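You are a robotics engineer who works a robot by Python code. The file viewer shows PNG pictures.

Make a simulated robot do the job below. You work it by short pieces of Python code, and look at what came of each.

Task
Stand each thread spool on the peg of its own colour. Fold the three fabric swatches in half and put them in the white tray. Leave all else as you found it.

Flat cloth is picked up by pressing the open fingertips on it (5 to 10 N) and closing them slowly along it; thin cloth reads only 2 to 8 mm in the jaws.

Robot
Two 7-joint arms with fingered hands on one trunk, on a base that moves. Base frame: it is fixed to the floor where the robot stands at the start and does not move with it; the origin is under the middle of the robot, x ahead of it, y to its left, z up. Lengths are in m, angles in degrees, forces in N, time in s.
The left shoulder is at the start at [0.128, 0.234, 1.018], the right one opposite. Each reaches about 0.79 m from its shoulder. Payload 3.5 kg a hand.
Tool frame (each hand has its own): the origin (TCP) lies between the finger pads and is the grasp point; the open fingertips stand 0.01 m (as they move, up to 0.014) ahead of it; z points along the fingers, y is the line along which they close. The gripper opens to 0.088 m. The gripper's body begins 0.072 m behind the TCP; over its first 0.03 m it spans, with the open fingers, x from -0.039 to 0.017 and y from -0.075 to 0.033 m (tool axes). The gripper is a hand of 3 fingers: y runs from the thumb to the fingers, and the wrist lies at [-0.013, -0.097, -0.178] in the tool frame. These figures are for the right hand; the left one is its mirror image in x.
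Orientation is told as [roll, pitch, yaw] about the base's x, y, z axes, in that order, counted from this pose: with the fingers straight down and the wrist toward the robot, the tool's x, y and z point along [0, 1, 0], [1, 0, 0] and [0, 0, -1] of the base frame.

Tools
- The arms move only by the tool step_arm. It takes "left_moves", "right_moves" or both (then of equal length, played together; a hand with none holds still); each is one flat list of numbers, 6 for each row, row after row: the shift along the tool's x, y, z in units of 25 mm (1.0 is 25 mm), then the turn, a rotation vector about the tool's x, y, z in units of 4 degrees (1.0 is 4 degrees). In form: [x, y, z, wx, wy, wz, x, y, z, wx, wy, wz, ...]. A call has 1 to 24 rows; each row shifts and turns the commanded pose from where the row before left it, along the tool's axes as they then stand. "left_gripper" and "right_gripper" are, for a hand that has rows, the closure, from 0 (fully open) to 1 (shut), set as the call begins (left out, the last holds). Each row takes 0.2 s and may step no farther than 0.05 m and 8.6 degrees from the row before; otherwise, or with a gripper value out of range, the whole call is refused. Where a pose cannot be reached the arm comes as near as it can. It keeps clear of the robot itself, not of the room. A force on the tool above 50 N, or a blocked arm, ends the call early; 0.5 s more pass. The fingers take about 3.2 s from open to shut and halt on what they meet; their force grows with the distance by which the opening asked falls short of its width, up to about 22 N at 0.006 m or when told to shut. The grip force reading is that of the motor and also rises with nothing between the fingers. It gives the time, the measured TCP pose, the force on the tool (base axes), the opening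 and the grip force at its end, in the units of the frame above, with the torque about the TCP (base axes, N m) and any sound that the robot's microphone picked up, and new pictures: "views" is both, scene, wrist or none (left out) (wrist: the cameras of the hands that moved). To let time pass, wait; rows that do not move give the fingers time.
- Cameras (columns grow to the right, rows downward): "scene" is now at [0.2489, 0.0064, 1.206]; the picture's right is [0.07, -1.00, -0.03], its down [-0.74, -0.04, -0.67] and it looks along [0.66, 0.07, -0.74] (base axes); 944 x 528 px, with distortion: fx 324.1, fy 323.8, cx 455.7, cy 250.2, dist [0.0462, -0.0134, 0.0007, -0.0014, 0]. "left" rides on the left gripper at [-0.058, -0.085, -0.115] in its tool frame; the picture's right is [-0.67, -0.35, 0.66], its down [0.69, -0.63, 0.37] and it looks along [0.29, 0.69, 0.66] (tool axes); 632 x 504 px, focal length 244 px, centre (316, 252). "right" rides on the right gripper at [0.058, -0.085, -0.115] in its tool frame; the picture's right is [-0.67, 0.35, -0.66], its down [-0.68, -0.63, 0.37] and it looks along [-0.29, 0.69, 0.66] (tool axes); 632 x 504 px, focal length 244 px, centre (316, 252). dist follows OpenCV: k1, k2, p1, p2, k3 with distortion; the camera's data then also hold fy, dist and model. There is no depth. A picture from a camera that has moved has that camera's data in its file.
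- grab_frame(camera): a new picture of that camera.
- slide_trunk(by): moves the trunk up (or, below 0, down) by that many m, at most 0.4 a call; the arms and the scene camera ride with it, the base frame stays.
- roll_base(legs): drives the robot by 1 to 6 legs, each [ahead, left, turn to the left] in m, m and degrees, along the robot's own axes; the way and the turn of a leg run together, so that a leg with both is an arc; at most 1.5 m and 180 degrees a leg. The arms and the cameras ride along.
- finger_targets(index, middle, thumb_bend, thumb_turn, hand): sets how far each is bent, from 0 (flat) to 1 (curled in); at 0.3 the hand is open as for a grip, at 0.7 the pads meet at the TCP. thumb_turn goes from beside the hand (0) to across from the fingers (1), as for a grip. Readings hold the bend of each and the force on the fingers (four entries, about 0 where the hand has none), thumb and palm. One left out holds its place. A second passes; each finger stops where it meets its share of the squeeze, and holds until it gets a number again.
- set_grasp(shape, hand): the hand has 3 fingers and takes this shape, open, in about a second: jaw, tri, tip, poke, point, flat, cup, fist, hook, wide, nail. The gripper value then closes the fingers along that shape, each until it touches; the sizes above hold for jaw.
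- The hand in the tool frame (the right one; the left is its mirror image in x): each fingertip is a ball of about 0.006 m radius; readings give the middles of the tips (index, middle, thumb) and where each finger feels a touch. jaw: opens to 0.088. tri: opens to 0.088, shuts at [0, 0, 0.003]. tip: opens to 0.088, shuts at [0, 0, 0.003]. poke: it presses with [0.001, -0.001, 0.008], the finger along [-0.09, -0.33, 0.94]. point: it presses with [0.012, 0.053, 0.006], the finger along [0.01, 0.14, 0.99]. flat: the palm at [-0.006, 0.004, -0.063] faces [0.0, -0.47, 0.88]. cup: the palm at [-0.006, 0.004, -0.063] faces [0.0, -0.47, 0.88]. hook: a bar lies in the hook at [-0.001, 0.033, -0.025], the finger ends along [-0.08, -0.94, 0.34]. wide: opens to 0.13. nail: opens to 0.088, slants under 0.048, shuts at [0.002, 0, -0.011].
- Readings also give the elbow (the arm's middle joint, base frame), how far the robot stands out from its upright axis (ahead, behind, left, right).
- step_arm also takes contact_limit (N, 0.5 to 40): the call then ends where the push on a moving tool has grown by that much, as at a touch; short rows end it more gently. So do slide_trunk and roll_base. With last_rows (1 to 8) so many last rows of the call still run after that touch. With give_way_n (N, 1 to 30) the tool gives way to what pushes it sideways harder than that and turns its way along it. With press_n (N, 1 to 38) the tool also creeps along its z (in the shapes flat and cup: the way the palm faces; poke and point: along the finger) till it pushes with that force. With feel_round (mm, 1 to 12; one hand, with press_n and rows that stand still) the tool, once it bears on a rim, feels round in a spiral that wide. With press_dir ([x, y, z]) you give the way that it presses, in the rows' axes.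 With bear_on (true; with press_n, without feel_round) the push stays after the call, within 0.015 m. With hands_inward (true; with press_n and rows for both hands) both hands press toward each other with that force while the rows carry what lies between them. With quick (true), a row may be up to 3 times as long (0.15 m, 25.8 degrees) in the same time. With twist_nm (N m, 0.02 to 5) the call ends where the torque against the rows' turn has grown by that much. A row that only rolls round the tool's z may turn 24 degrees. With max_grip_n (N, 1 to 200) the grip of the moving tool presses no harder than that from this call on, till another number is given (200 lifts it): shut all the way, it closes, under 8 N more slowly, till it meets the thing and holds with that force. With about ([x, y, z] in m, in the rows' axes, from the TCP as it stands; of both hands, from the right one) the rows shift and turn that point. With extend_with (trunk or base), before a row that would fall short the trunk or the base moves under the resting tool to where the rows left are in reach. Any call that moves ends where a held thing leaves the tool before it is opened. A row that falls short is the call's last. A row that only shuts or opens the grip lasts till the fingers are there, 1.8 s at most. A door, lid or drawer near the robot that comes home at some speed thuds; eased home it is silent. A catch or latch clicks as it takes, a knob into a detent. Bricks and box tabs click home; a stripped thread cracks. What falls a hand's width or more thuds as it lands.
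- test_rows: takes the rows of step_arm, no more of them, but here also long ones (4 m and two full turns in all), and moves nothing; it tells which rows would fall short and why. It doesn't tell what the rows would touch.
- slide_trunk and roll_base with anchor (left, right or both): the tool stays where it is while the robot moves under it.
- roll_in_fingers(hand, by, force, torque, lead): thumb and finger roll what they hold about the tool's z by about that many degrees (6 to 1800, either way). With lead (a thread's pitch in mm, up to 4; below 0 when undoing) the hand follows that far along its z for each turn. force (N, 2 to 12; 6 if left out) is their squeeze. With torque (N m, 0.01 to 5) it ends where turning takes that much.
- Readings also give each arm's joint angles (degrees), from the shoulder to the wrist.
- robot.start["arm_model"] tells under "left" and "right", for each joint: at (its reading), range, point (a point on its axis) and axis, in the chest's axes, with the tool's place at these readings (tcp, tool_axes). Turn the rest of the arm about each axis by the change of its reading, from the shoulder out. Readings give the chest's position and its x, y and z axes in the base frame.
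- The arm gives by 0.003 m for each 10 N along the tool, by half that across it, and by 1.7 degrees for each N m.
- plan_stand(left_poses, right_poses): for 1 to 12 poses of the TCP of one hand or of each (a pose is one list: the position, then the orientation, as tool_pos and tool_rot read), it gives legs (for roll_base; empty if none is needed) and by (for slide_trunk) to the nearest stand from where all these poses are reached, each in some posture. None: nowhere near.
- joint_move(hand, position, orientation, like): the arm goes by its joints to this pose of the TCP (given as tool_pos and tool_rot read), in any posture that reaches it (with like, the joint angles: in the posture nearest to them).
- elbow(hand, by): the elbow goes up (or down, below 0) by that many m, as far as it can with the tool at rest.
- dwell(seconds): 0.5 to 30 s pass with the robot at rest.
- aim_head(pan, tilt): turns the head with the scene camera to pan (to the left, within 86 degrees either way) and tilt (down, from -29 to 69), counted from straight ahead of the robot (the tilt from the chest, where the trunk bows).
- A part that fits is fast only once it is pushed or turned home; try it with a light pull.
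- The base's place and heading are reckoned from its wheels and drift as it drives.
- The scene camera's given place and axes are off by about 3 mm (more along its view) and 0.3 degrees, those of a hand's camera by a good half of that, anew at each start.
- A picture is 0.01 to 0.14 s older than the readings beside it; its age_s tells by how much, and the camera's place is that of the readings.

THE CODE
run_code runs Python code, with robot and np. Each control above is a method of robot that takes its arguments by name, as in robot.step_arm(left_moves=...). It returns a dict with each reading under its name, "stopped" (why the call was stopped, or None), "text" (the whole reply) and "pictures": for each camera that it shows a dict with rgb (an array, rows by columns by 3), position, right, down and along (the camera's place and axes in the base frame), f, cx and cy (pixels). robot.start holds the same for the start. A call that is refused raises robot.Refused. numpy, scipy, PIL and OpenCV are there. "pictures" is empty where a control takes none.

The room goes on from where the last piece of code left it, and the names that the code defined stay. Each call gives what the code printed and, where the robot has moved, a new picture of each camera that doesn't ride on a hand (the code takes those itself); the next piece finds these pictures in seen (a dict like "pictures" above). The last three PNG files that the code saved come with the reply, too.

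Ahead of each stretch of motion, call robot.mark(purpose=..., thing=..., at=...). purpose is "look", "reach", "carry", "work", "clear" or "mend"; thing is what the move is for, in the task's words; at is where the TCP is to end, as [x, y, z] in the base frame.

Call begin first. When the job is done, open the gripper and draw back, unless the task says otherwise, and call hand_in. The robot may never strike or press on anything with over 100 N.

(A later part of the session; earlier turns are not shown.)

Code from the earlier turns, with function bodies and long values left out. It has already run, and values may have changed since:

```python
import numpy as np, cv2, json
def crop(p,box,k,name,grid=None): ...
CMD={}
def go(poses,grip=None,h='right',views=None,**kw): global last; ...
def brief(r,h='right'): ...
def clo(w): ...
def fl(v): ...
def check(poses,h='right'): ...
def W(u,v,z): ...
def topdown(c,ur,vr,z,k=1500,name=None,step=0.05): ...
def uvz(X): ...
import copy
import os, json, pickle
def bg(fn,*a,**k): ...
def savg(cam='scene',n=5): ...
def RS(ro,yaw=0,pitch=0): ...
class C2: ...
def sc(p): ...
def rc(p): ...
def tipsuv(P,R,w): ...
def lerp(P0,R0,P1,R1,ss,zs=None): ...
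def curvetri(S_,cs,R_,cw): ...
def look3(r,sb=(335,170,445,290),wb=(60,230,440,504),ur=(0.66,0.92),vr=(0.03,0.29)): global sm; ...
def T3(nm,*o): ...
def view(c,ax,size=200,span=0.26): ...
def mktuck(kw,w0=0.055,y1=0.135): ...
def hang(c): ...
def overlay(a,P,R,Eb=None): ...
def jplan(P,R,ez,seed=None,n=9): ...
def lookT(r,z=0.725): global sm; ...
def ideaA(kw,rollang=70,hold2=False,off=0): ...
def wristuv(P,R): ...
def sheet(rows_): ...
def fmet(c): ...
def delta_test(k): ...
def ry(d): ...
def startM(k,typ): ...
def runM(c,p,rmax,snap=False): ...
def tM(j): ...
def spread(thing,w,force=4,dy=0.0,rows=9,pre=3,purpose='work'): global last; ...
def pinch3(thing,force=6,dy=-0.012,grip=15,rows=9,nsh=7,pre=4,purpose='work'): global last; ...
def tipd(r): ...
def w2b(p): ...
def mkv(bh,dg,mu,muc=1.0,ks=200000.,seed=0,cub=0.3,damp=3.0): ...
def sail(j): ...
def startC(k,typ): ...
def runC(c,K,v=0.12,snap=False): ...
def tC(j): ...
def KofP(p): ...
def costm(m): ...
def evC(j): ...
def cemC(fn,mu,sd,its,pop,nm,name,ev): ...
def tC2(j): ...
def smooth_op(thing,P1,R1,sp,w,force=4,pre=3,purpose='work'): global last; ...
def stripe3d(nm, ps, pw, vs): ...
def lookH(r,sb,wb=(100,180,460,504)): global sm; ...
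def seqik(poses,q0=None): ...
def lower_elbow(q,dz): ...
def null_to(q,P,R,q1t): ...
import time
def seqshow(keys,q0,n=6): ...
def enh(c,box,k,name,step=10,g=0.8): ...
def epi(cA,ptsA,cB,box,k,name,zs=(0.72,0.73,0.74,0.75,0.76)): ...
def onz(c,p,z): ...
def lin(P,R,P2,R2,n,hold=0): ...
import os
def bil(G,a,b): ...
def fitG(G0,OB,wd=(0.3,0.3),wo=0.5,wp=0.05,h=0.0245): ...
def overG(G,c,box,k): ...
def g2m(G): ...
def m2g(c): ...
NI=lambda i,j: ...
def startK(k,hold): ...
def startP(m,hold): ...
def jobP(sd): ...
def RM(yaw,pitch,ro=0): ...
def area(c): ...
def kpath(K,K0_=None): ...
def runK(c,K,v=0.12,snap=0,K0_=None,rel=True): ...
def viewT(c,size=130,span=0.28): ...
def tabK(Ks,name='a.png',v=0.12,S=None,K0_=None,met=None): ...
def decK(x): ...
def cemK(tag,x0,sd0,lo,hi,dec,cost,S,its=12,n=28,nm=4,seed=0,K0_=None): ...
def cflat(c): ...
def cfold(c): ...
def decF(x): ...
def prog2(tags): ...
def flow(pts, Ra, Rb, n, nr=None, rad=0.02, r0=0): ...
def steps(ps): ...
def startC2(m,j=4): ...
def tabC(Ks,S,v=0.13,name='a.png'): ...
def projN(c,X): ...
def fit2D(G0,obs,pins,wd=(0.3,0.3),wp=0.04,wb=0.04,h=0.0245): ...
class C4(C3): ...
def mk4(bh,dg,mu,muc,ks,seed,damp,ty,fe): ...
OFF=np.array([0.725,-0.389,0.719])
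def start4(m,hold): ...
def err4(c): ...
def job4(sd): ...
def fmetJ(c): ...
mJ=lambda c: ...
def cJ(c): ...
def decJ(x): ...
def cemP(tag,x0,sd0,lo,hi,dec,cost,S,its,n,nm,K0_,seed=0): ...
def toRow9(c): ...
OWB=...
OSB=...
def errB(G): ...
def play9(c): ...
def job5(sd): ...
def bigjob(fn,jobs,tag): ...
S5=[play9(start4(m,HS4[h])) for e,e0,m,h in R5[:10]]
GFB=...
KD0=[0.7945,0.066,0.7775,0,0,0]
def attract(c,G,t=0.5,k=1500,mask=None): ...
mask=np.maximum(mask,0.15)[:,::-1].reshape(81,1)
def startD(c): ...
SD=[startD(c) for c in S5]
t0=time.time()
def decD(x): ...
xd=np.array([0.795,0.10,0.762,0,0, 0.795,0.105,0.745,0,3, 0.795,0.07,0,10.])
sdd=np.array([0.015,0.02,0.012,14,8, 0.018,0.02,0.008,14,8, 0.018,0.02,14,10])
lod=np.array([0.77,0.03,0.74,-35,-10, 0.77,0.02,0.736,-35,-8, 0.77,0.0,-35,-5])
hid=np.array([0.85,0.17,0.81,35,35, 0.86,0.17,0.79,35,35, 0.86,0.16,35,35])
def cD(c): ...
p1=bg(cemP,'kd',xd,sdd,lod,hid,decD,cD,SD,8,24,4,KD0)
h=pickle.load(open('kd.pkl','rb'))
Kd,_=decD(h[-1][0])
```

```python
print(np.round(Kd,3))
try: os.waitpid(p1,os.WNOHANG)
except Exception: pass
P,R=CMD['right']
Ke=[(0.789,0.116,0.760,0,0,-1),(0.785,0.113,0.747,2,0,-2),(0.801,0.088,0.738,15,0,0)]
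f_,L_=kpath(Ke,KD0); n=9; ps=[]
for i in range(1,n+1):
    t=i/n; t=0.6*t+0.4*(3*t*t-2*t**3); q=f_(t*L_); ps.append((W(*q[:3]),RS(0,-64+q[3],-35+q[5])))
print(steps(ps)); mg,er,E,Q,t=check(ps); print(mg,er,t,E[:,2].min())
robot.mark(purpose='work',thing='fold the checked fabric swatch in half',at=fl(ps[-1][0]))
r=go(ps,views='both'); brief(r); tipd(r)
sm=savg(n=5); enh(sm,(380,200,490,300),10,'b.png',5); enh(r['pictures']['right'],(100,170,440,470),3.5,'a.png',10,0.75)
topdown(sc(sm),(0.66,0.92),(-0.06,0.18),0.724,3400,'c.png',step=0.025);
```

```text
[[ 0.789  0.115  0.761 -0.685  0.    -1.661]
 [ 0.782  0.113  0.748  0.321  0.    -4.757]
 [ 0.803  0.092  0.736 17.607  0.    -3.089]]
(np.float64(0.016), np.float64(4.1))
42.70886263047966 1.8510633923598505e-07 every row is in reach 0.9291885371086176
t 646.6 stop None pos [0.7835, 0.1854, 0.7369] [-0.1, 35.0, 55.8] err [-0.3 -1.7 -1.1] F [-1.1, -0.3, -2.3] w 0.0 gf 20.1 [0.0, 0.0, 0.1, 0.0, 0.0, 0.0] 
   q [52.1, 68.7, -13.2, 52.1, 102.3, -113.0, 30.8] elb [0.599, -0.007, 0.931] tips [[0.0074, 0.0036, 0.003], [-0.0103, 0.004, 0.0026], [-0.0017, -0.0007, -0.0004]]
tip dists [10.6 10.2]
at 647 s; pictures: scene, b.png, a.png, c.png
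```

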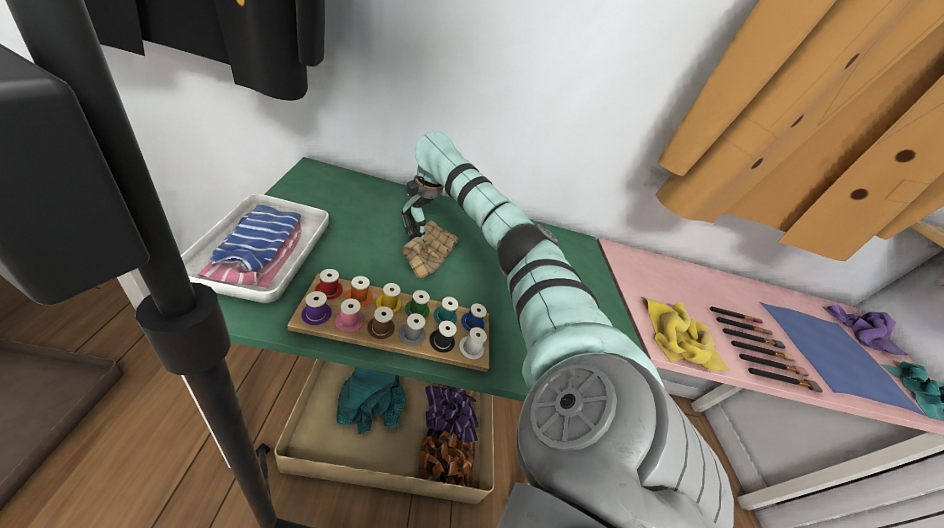

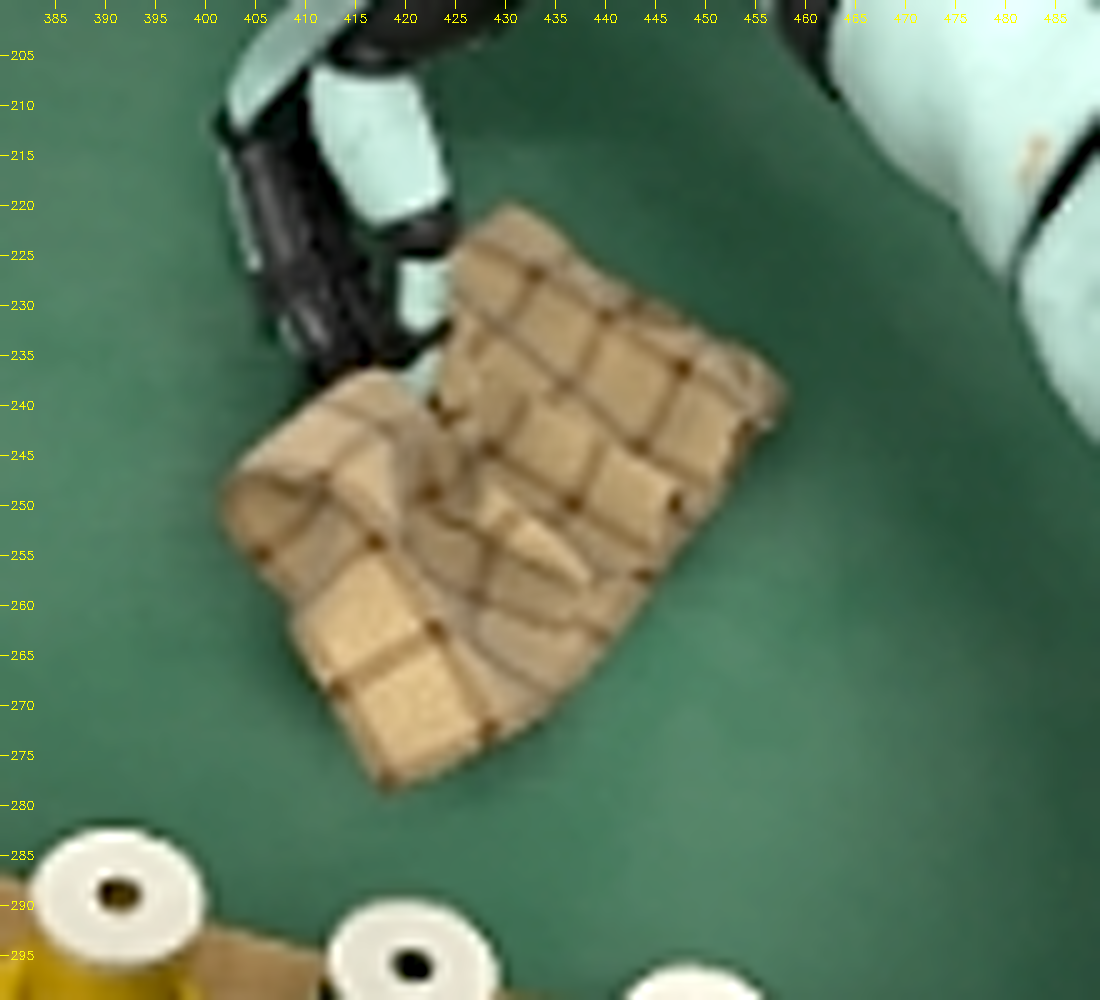

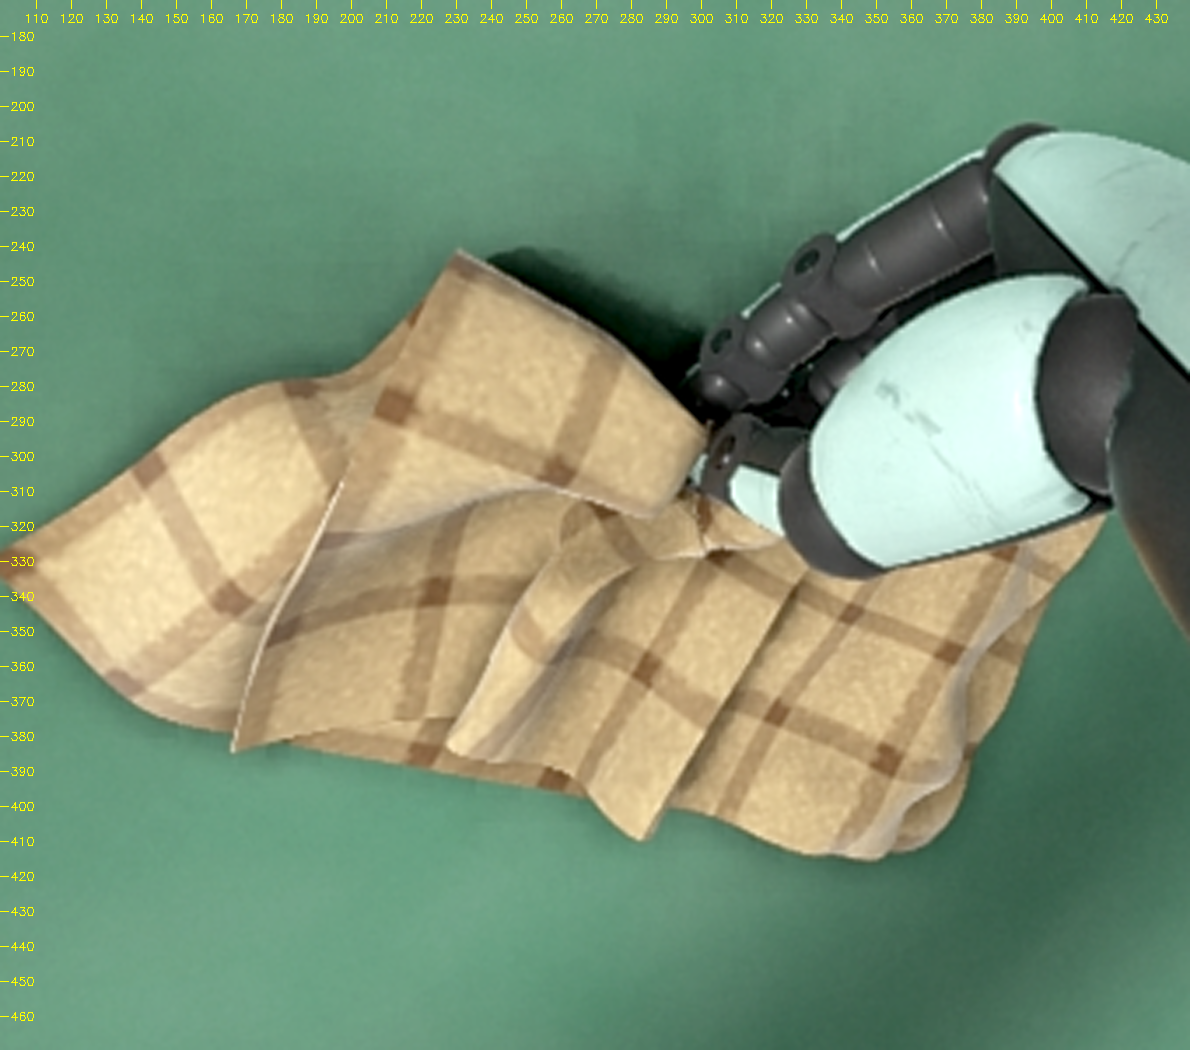

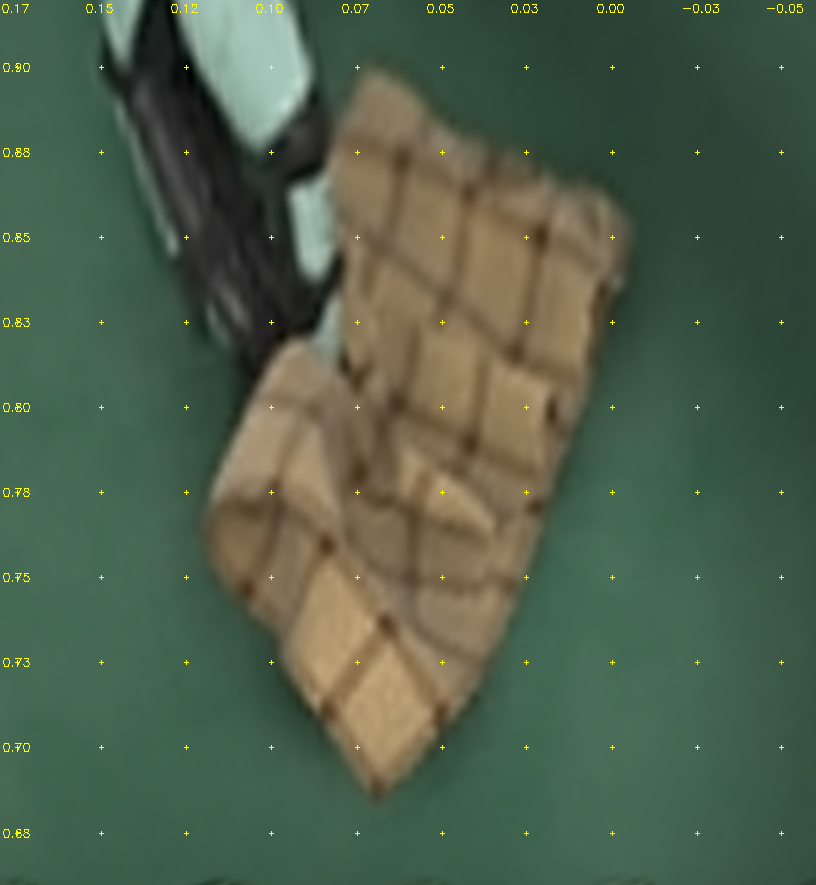

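```python
P,R=CMD['right']
P1=W(0.800,0.120,0.741); R1=RS(0,-58,-33)
r=go(flow([P,P1],R,R1,4)); 
robot.mark(purpose='clear',thing='folded checked fabric swatch',at=fl(W(0.80,0.135,0.75)))
P2=W(0.802,0.124,0.745)
r=go(lin(P1,R1,P2,R1,2,2),grip=clo(0.016),views='both'); brief(r)
sm=savg(n=5); enh(sm,(380,200,490,300),10,'b.png',5); enh(r['pictures']['right'],(100,170,440,470),3.5,'a.png',10,0.75)
```

```text
t 649.1 stop None pos [0.7794, 0.2213, 0.7435] [-0.1, 33.0, 64.9] err [-0.9 -1.6 -1.5] F [0.2, -0.6, -0.3] w 0.0156 gf 0.0 [0.1, 0.1, 0.0, 0.0, 0.0, 0.1] 
   q [58.2, 65.3, -14.7, 49.3, 99.0, -112.7, 22.8] elb [0.594, 0.021, 0.932] tips [[0.0049, 0.014, 0.0035], [-0.0087, 0.0147, 0.0039], [0.0006, -0.0148, 0.0025]]
at 649 s; pictures: scene, b.png, a.png
```

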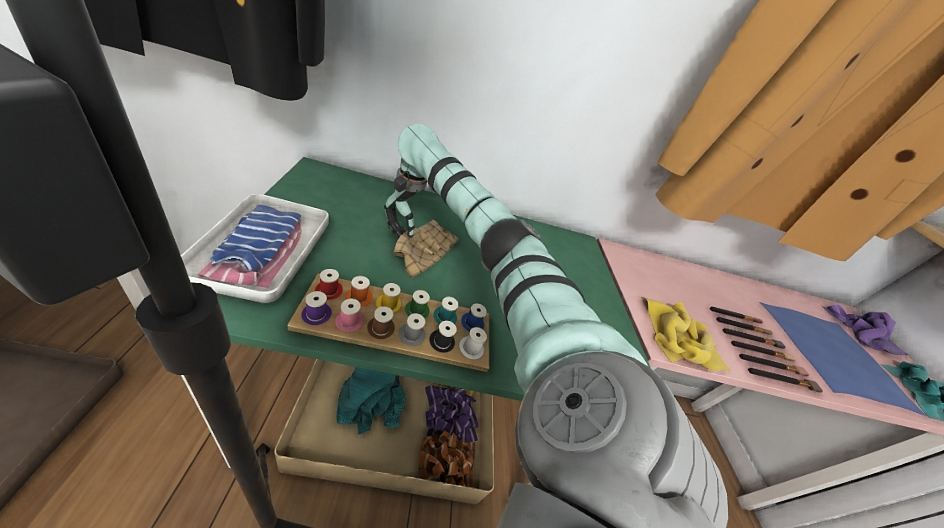

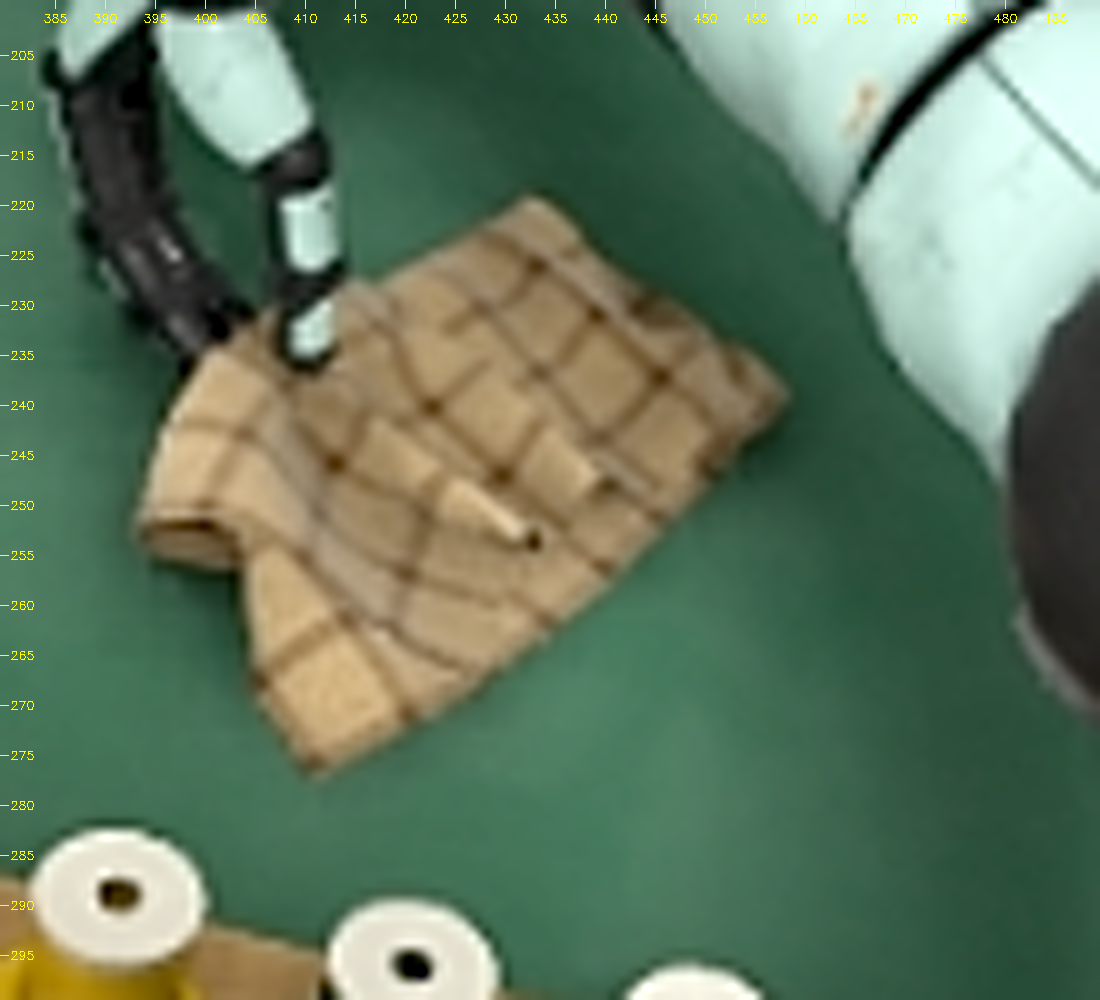

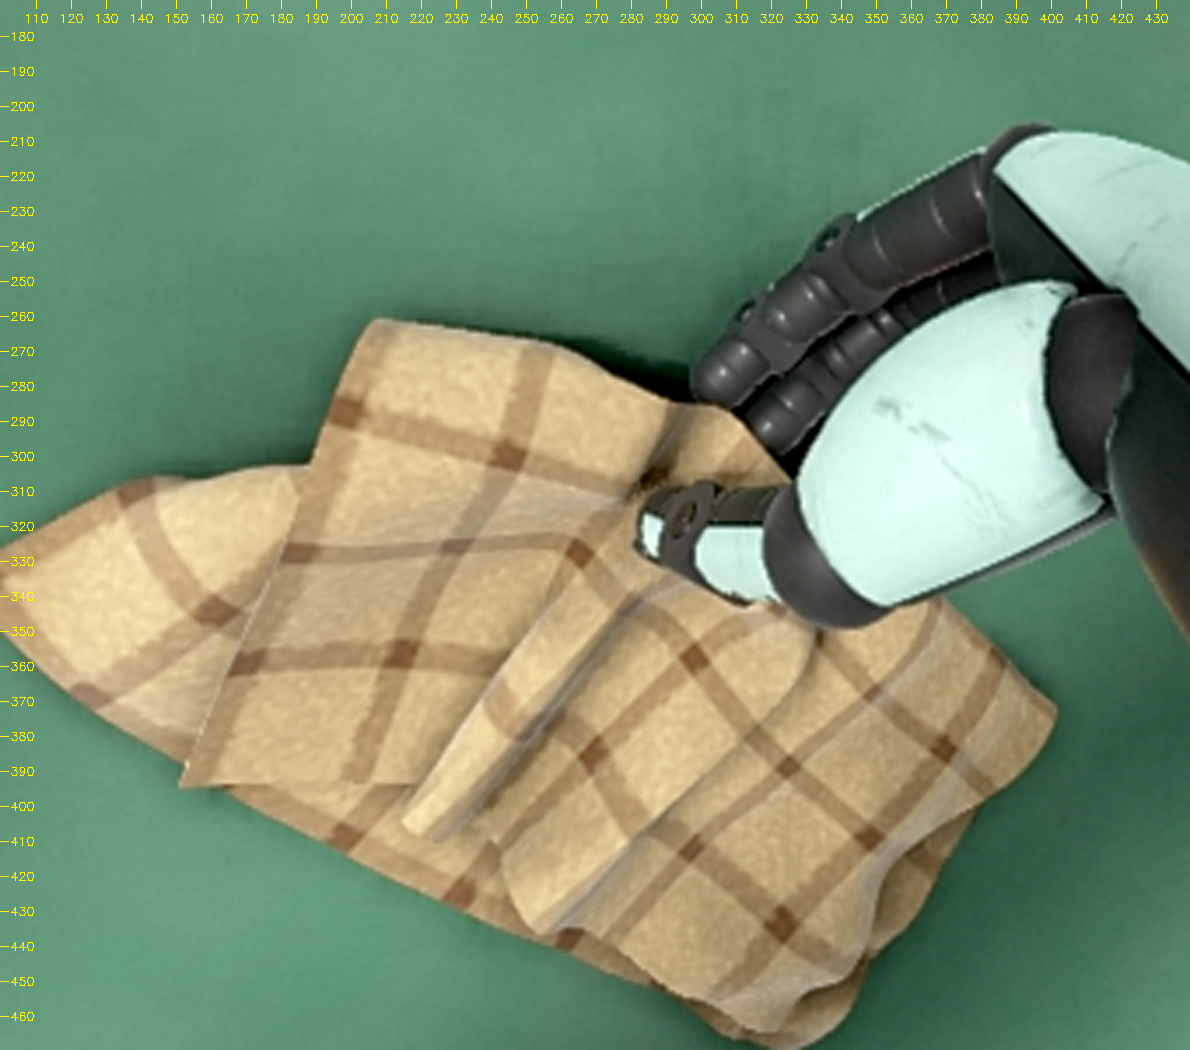

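```python
import inspect
sm=savg(n=3)
from PIL import Image
Image.fromarray(sm['rgb']).save('s.png') if isinstance(sm,dict) else None
print(type(sm), sm.keys() if isinstance(sm,dict) else '')
g=robot.grab_frame(camera='right')
print(g.keys())
pic=g['pictures']['right']
crop(pic,(100,180,460,504),2.6,'a.png',20)
crop(sm,(300,150,460,300),6,'b.png',10)
print(uvz(CMD['right'][0]))
```

```text
<class 'dict'> dict_keys(['position', 'right', 'down', 'along', 'f', 'cx', 'cy', 'fy', 'dist', 'model', 'age_s', 'rgb'])
dict_keys(['stopped', 'text', 'taken', 'pictures'])
[0.802 0.124 0.745]
at 649 s; pictures: s.png, a.png, b.png
```

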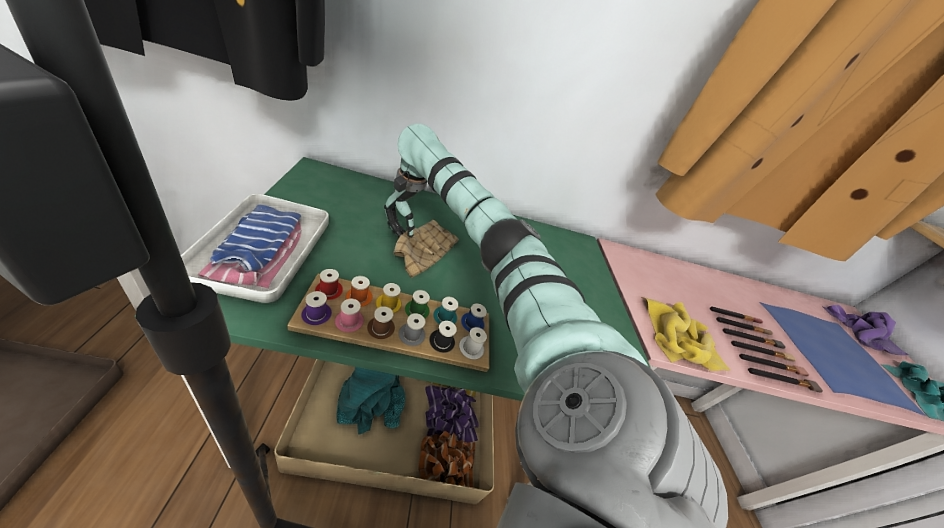

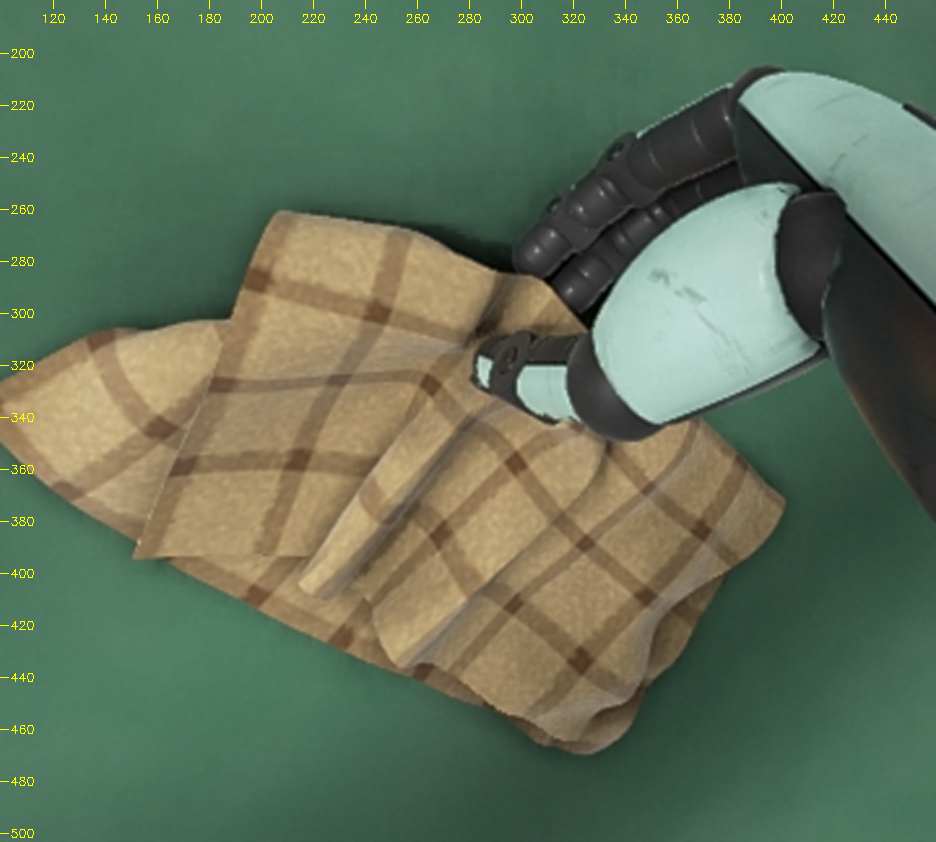

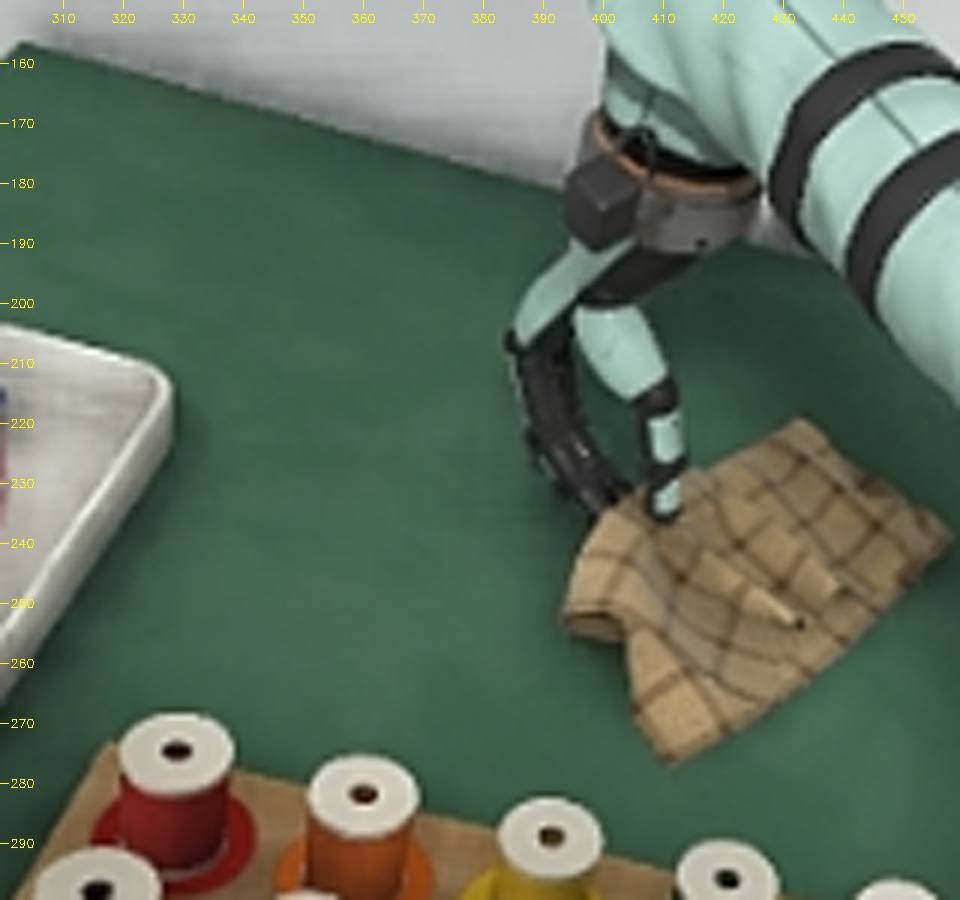

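```python
P,R=CMD['right']
for ro in (0,8,15):
    Rb=RS(ro,28,0)
    ps=flow([P,W(0.814,0.146,0.752),W(0.812,0.145,0.795),W(0.775,0.085,0.805)],R,Rb,22,nr=22,r0=6)
    c=check(ps); print(ro,steps(ps)); print(c[0],c[1]); print(np.round(c[2][[0,5,10,15,-1]],3) if hasattr(c[2],'shape') else c[2]); print(np.round(np.array(c[3])[[0,5,10,15,-1]])); print(c[4][:300])
```

```text
0 (np.float64(0.008), np.float64(6.8))
26.64209327698248 2.3330403049509413e-07
[[ 0.594  0.029  0.934]
 [ 0.589  0.06   0.949]
 [ 0.603 -0.     0.95 ]
 [ 0.608 -0.069  0.973]
 [ 0.608 -0.081  0.995]]
[[  60.   65.  -15.   47.   98. -113.   22.]
 [  68.   62.  -17.   37.   95. -113.   18.]
 [  57.   71.  -16.   62.   96. -112.   53.]
 [  41.   83.  -15.   86.   92. -110.   99.]
 [  40.   88.  -22.   97.   94. -122.  145.]]
every row is in reach
8 (np.float64(0.008), np.float64(7.0))
25.760622259891022 2.7408914533187435e-07
[[ 0.594  0.029  0.934]
 [ 0.589  0.06   0.949]
 [ 0.604 -0.008  0.949]
 [ 0.606 -0.087  0.976]
 [ 0.604 -0.105  1.001]]
[[  60.   65.  -15.   47.   98. -113.   22.]
 [  68.   62.  -17.   37.   95. -113.   18.]
 [  55.   72.  -14.   63.   96. -109.   53.]
 [  35.   84.  -10.   89.   91. -102.   98.]
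 [  30.   91.  -14.  102.   88. -111.  146.]]
every row is in reach
15 (np.float64(0.008), np.float64(7.2))
24.09873280146968 2.439972660335369e-07
[[ 0.594  0.029  0.934]
 [ 0.589  0.06   0.949]
 [ 0.604 -0.014  0.948]
 [ 0.603 -0.103  0.977]
 [ 0.599 -0.124  1.003]]
[[  60.   65.  -15.   47.   98. -113.   22.]
 [  68.   62.  -17.   37.   95. -113.   18.]
 [  53.   72.  -13.   64.   97. -107.   52.]
 [  28.   85.   -5.   91.   89.  -95.   98.]
 [  19.   91.   -5.  106.   81. -103.  148.]]
every row is in reach
at 649 s; pictures: scene
```

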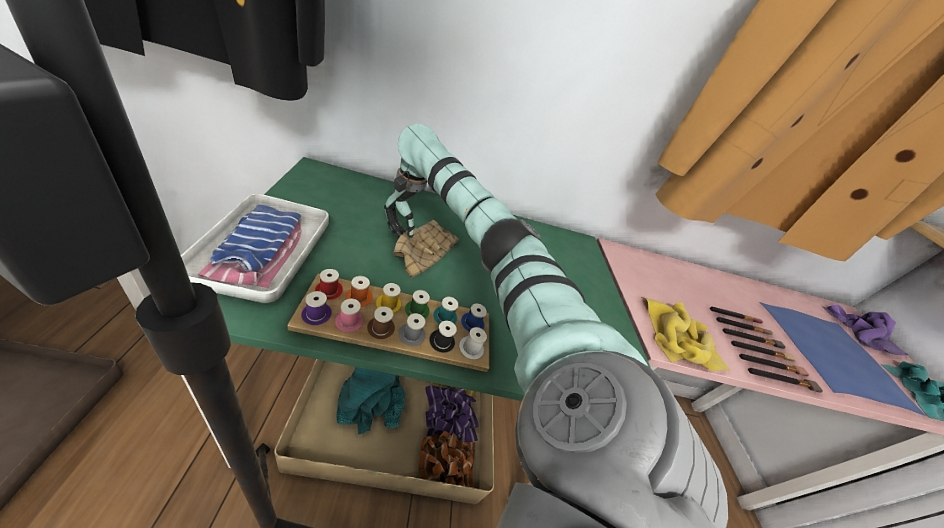

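```python
cw=rc(pic); cs=sc(sm)
topdown(cw,(0.66,0.92),(-0.04,0.18),0.724,3500,'a.png',step=0.025)
topdown(cs,(0.66,0.92),(-0.04,0.18),0.724,3500,'b.png',step=0.025)
enh(sm,(385,212,465,284),12,'c.png',5)
```

```text
at 649 s; pictures: a.png, b.png, c.png
```

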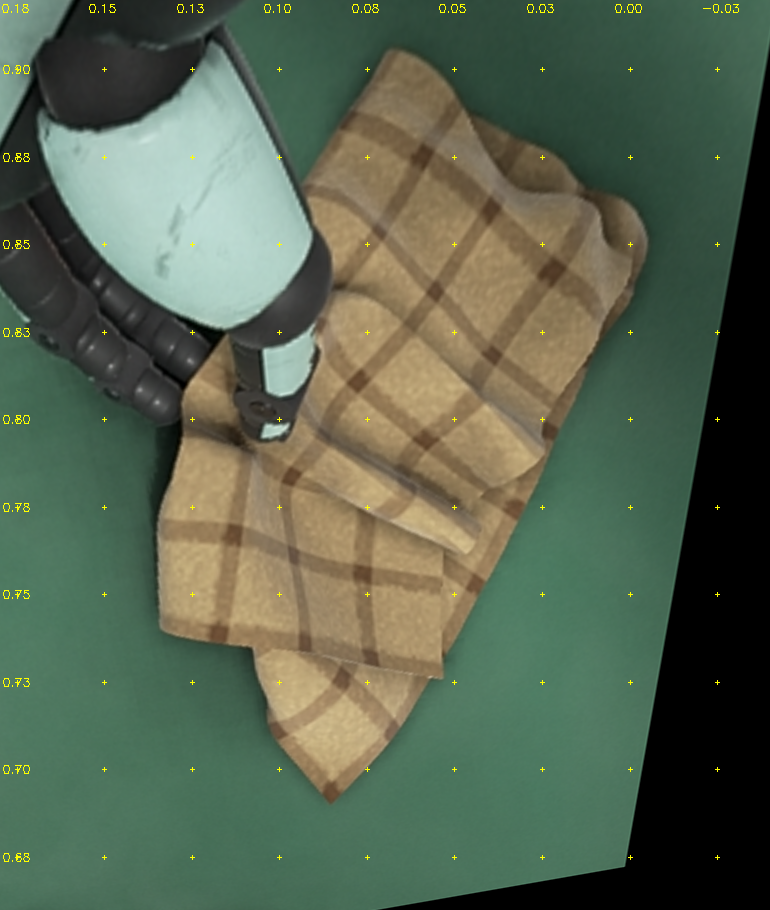

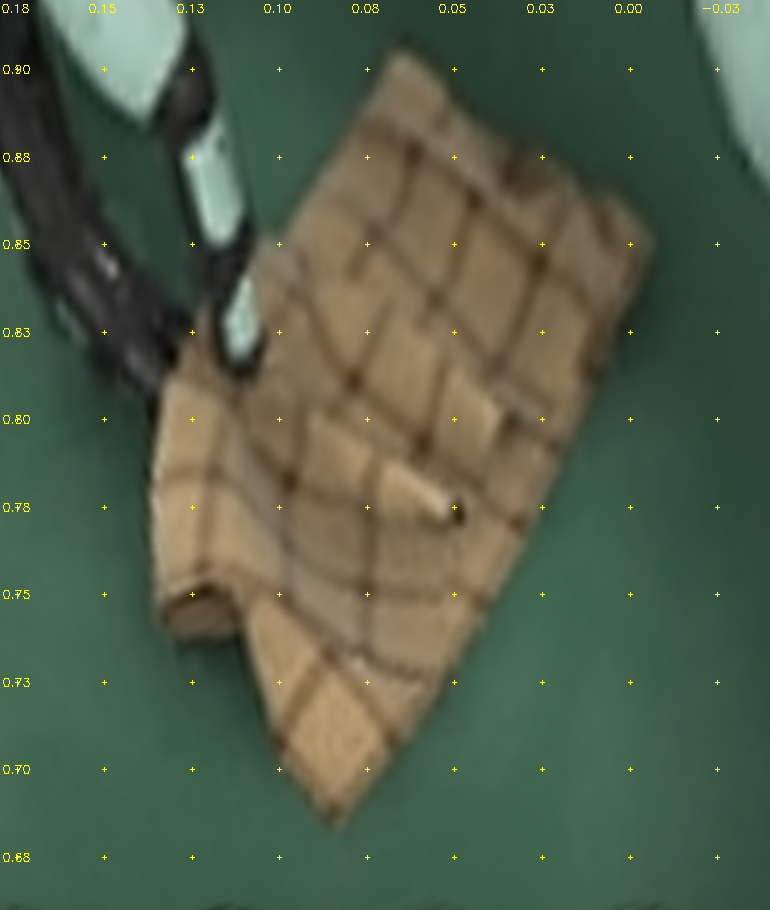

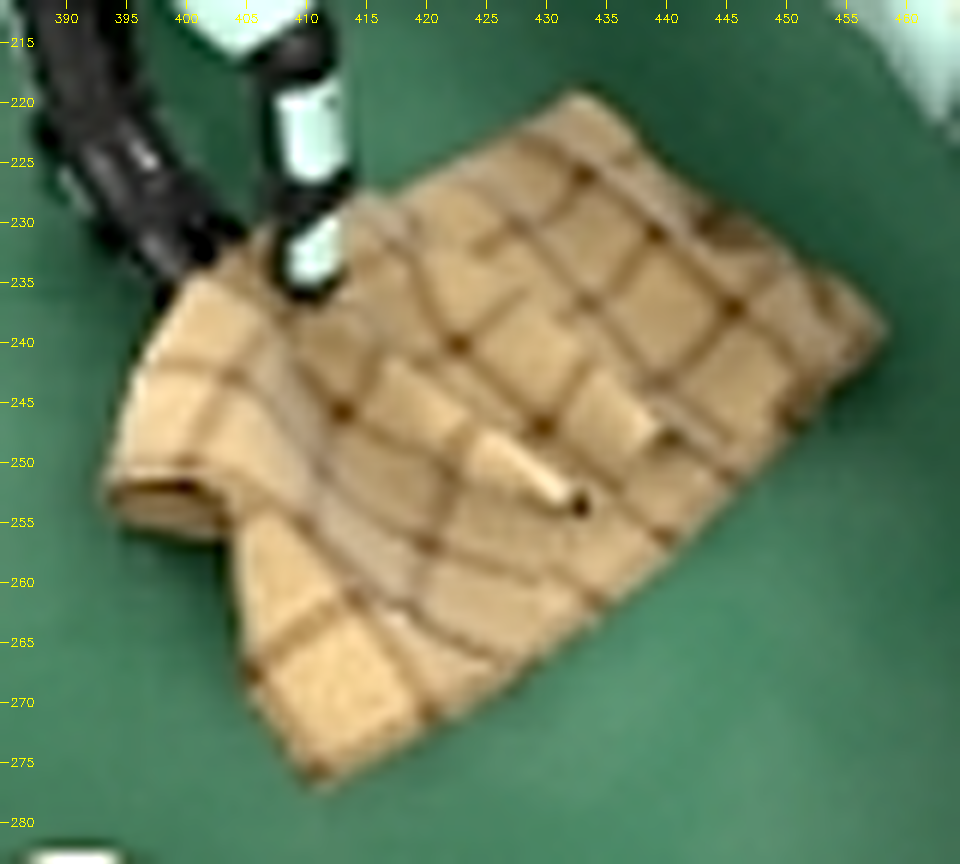

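```python
P,R=CMD['right']
Rb=RS(0,34,0); Ph=W(0.785,0.049,0.778)
ps=flow([P,W(0.813,0.145,0.753),W(0.811,0.142,0.797),W(0.79,0.065,0.797),Ph],R,Rb,24,nr=24,r0=5)
c=check(ps); print(steps(ps),c[0],c[1],c[4]); print(np.round(c[2][:,2].min(),3)); print(np.round(c[3][-1]))
for i in (2,4,6,8,10,12): print(i,uvz(ps[i][0]).round(3),tipsuv(ps[i][0],ps[i][1],0.016))
if c[0]>8 and 'every' in c[4] and c[2][:,2].min()>0.88:
    robot.mark(purpose='clear',thing='checked fabric swatch',at=fl(ps[9][0]))
    r=go(ps[:10])
    robot.mark(purpose='reach',thing='pleats of the checked fabric swatch',at=fl(Ph))
    r=go(ps[10:],grip=clo(0.053),views='both'); brief(r)
    lookH(r,(385,190,485,290))
    topdown(rc(r['pictures']['right']),(0.66,0.92),(-0.04,0.18),0.724,3500,'c.png',step=0.025)
```

```text
(np.float64(0.009), np.float64(6.1)) 24.90298458539877 2.707449143306322e-07 every row is in reach
0.934
[  32.   90.  -20.   96.   92. -116.  147.]
2 [0.806 0.132 0.749] [array([0.8073, 0.1432, 0.7387]), array([0.8194, 0.1362, 0.7385]), array([0.7996, 0.1215, 0.7546])]
4 [0.81  0.14  0.756] [array([0.8113, 0.151 , 0.7461]), array([0.8234, 0.144 , 0.7458]), array([0.8036, 0.1293, 0.7619])]
6 [0.812 0.144 0.77 ] [array([0.8148, 0.1545, 0.76  ]), array([0.826 , 0.146 , 0.7602]), array([0.8039, 0.1337, 0.7752])]
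8 [0.811 0.141 0.786] [array([0.8159, 0.1518, 0.7767]), array([0.8257, 0.1418, 0.7774]), array([0.8011, 0.1327, 0.7908])]
10 [0.807 0.128 0.796] [array([0.8145, 0.1379, 0.7877]), array([0.8223, 0.1264, 0.7889]), array([0.7956, 0.1216, 0.8004])]
12 [0.802 0.111 0.797] [array([0.812 , 0.1189, 0.789 ]), array([0.8174, 0.1061, 0.7905]), array([0.7895, 0.1064, 0.7999])]
t 654.9 stop None pos [0.7717, 0.1452, 0.7772] [0.3, 0.0, -26.8] err [-1.1 -1.2 -0.8] F [0.1, 0.1, -0.8] w 0.0542 gf 0.0 [0.0, 0.1, 0.0, 0.0, 0.1, 0.1] 
   q [30.9, 89.5, -18.3, 96.5, 91.6, -116.2, 147.5] elb [0.604, -0.102, 0.994] tips [[0.0054, 0.032, 0.0046], [-0.009, 0.033, 0.0038], [0.0009, -0.0341, 0.0028]]
at 655 s; pictures: scene, b.png, a.png, c.png
```

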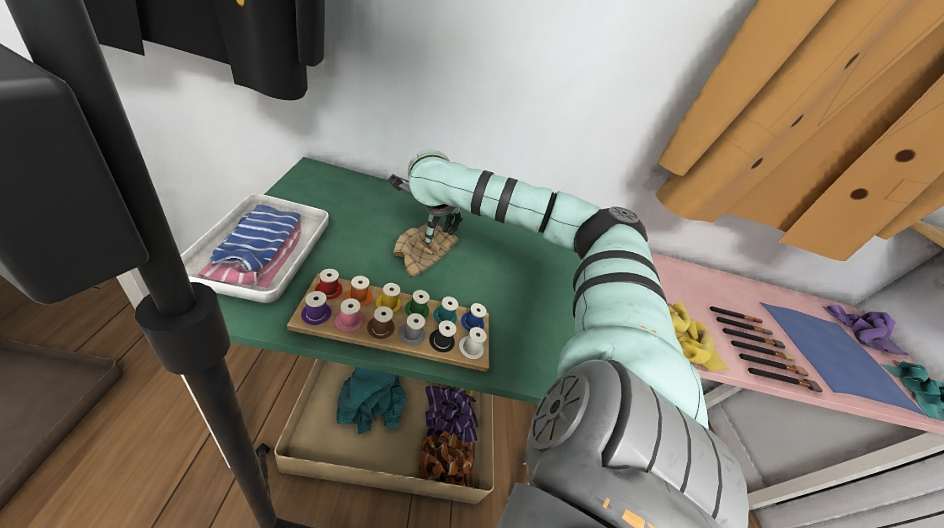

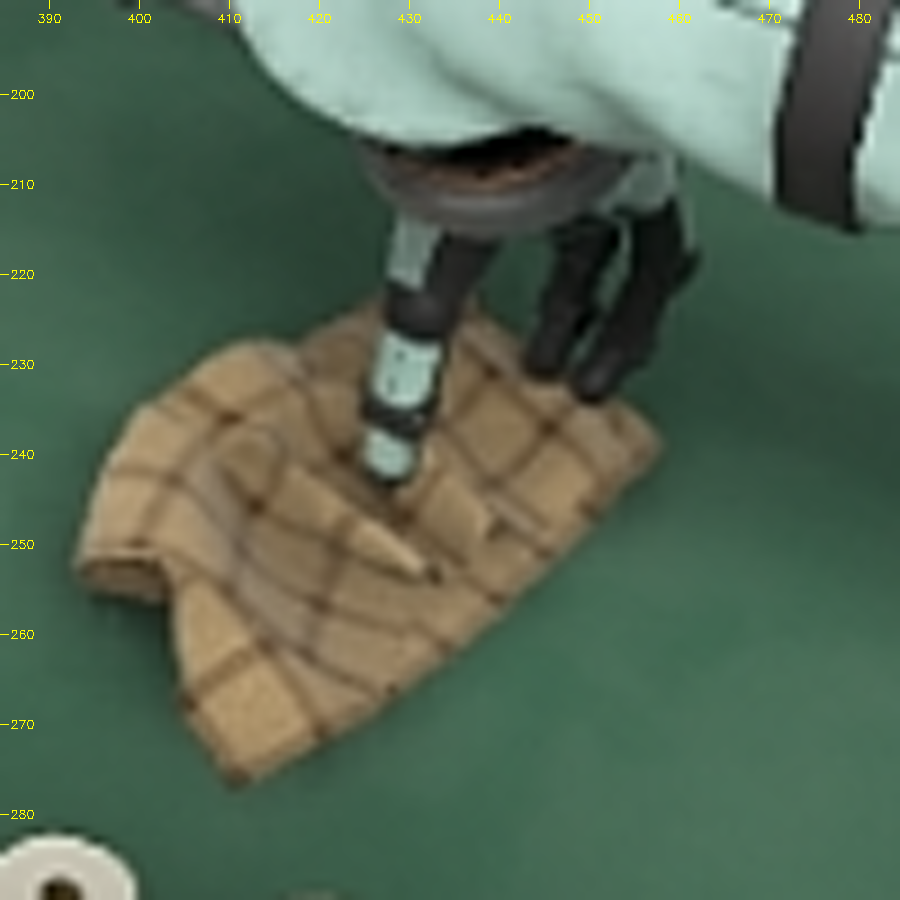

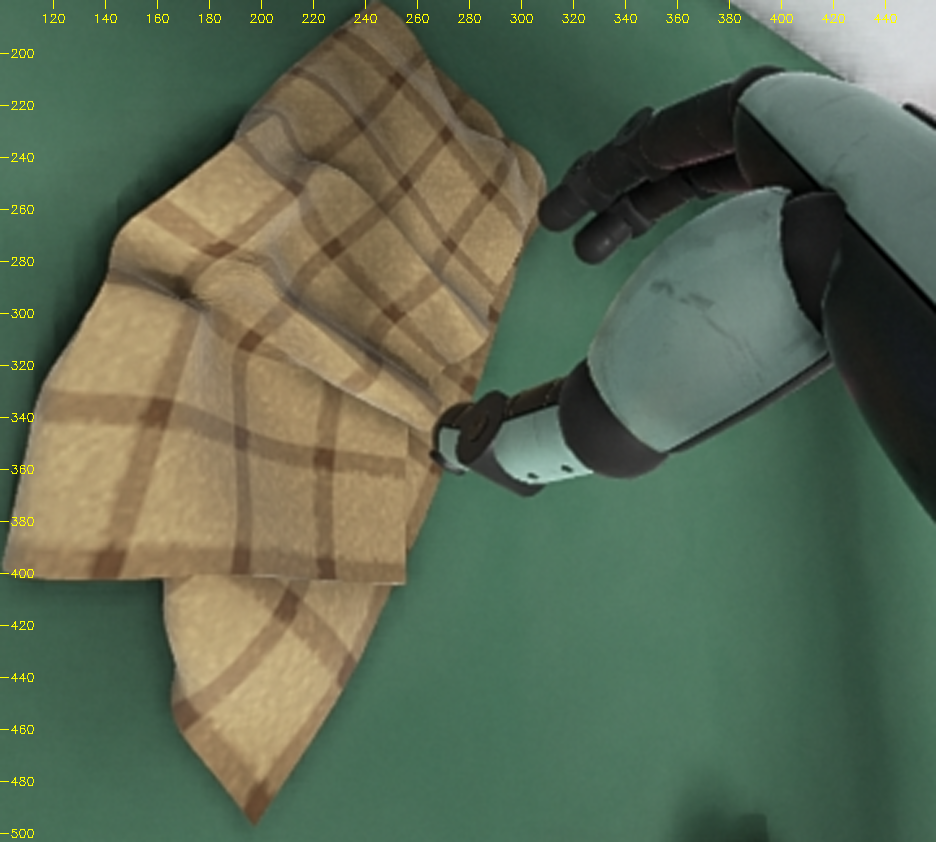

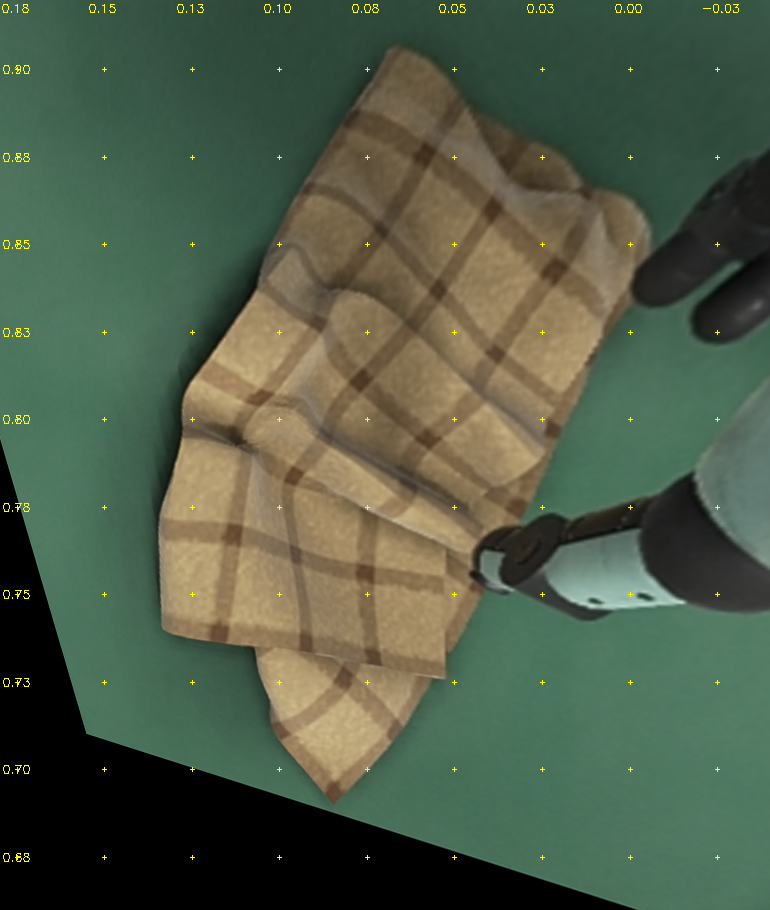

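```python
P,R=CMD['right']; Pg=W(0.7815,0.0505,0.7345)
print(tipsuv(Pg,R,0.054))
robot.mark(purpose='reach',thing='pleats of the checked fabric swatch',at=fl(Pg))
r=go(flow([P,W(0.7815,0.0505,0.76),Pg],R,R,7,rad=0.01),views='wrist'); brief(r)
crop(r['pictures']['right'],(100,180,460,504),2.6,'c.png',20)
r=spread('smooth the pleats of the checked fabric swatch',w=0.088,force=5,dy=-0.018,rows=8)
lookH(r,(385,190,485,290))
```

```text
[array([0.8112, 0.0365, 0.7315]), array([0.8038, 0.0246, 0.7315]), array([0.7541, 0.069 , 0.7325])]
t 656.8 stop None pos [0.7679, 0.1464, 0.7333] [0.2, -0.1, -26.8] err [-1.2 -1.  -1.2] F [0.6, 0.9, -0.2] w 0.0542 gf 0.0 [0.0, 0.0, 0.0, 0.0, 0.0, 0.0] 
   q [30.1, 84.6, -21.0, 95.2, 85.0, -113.1, 147.7] elb [0.602, -0.099, 0.967] tips [[0.0054, 0.032, 0.0046], [-0.009, 0.033, 0.0038], [0.0009, -0.0341, 0.0028]]
pressed at z 0.7314 [1.1, 0.1, 3.5]
t 659.8 stop None pos [0.7522, 0.1538, 0.7303] [0.1, -0.4, -26.8] err [0.  0.  2.1] F [1.7, -1.4, 3.5] w 0.083 gf 0.0 [0.1, 0.1, 0.1, 0.0, 0.0, 0.0] 
   q [31.6, 83.6, -22.7, 97.7, 86.0, -116.4, 152.1] elb [0.603, -0.094, 0.963] tips [[0.0056, 0.0488, 0.002], [-0.0096, 0.0508, 0.0031], [-0.0006, -0.0495, 0.0013]]
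at 660 s; pictures: scene, c.png, b.png, a.png
```

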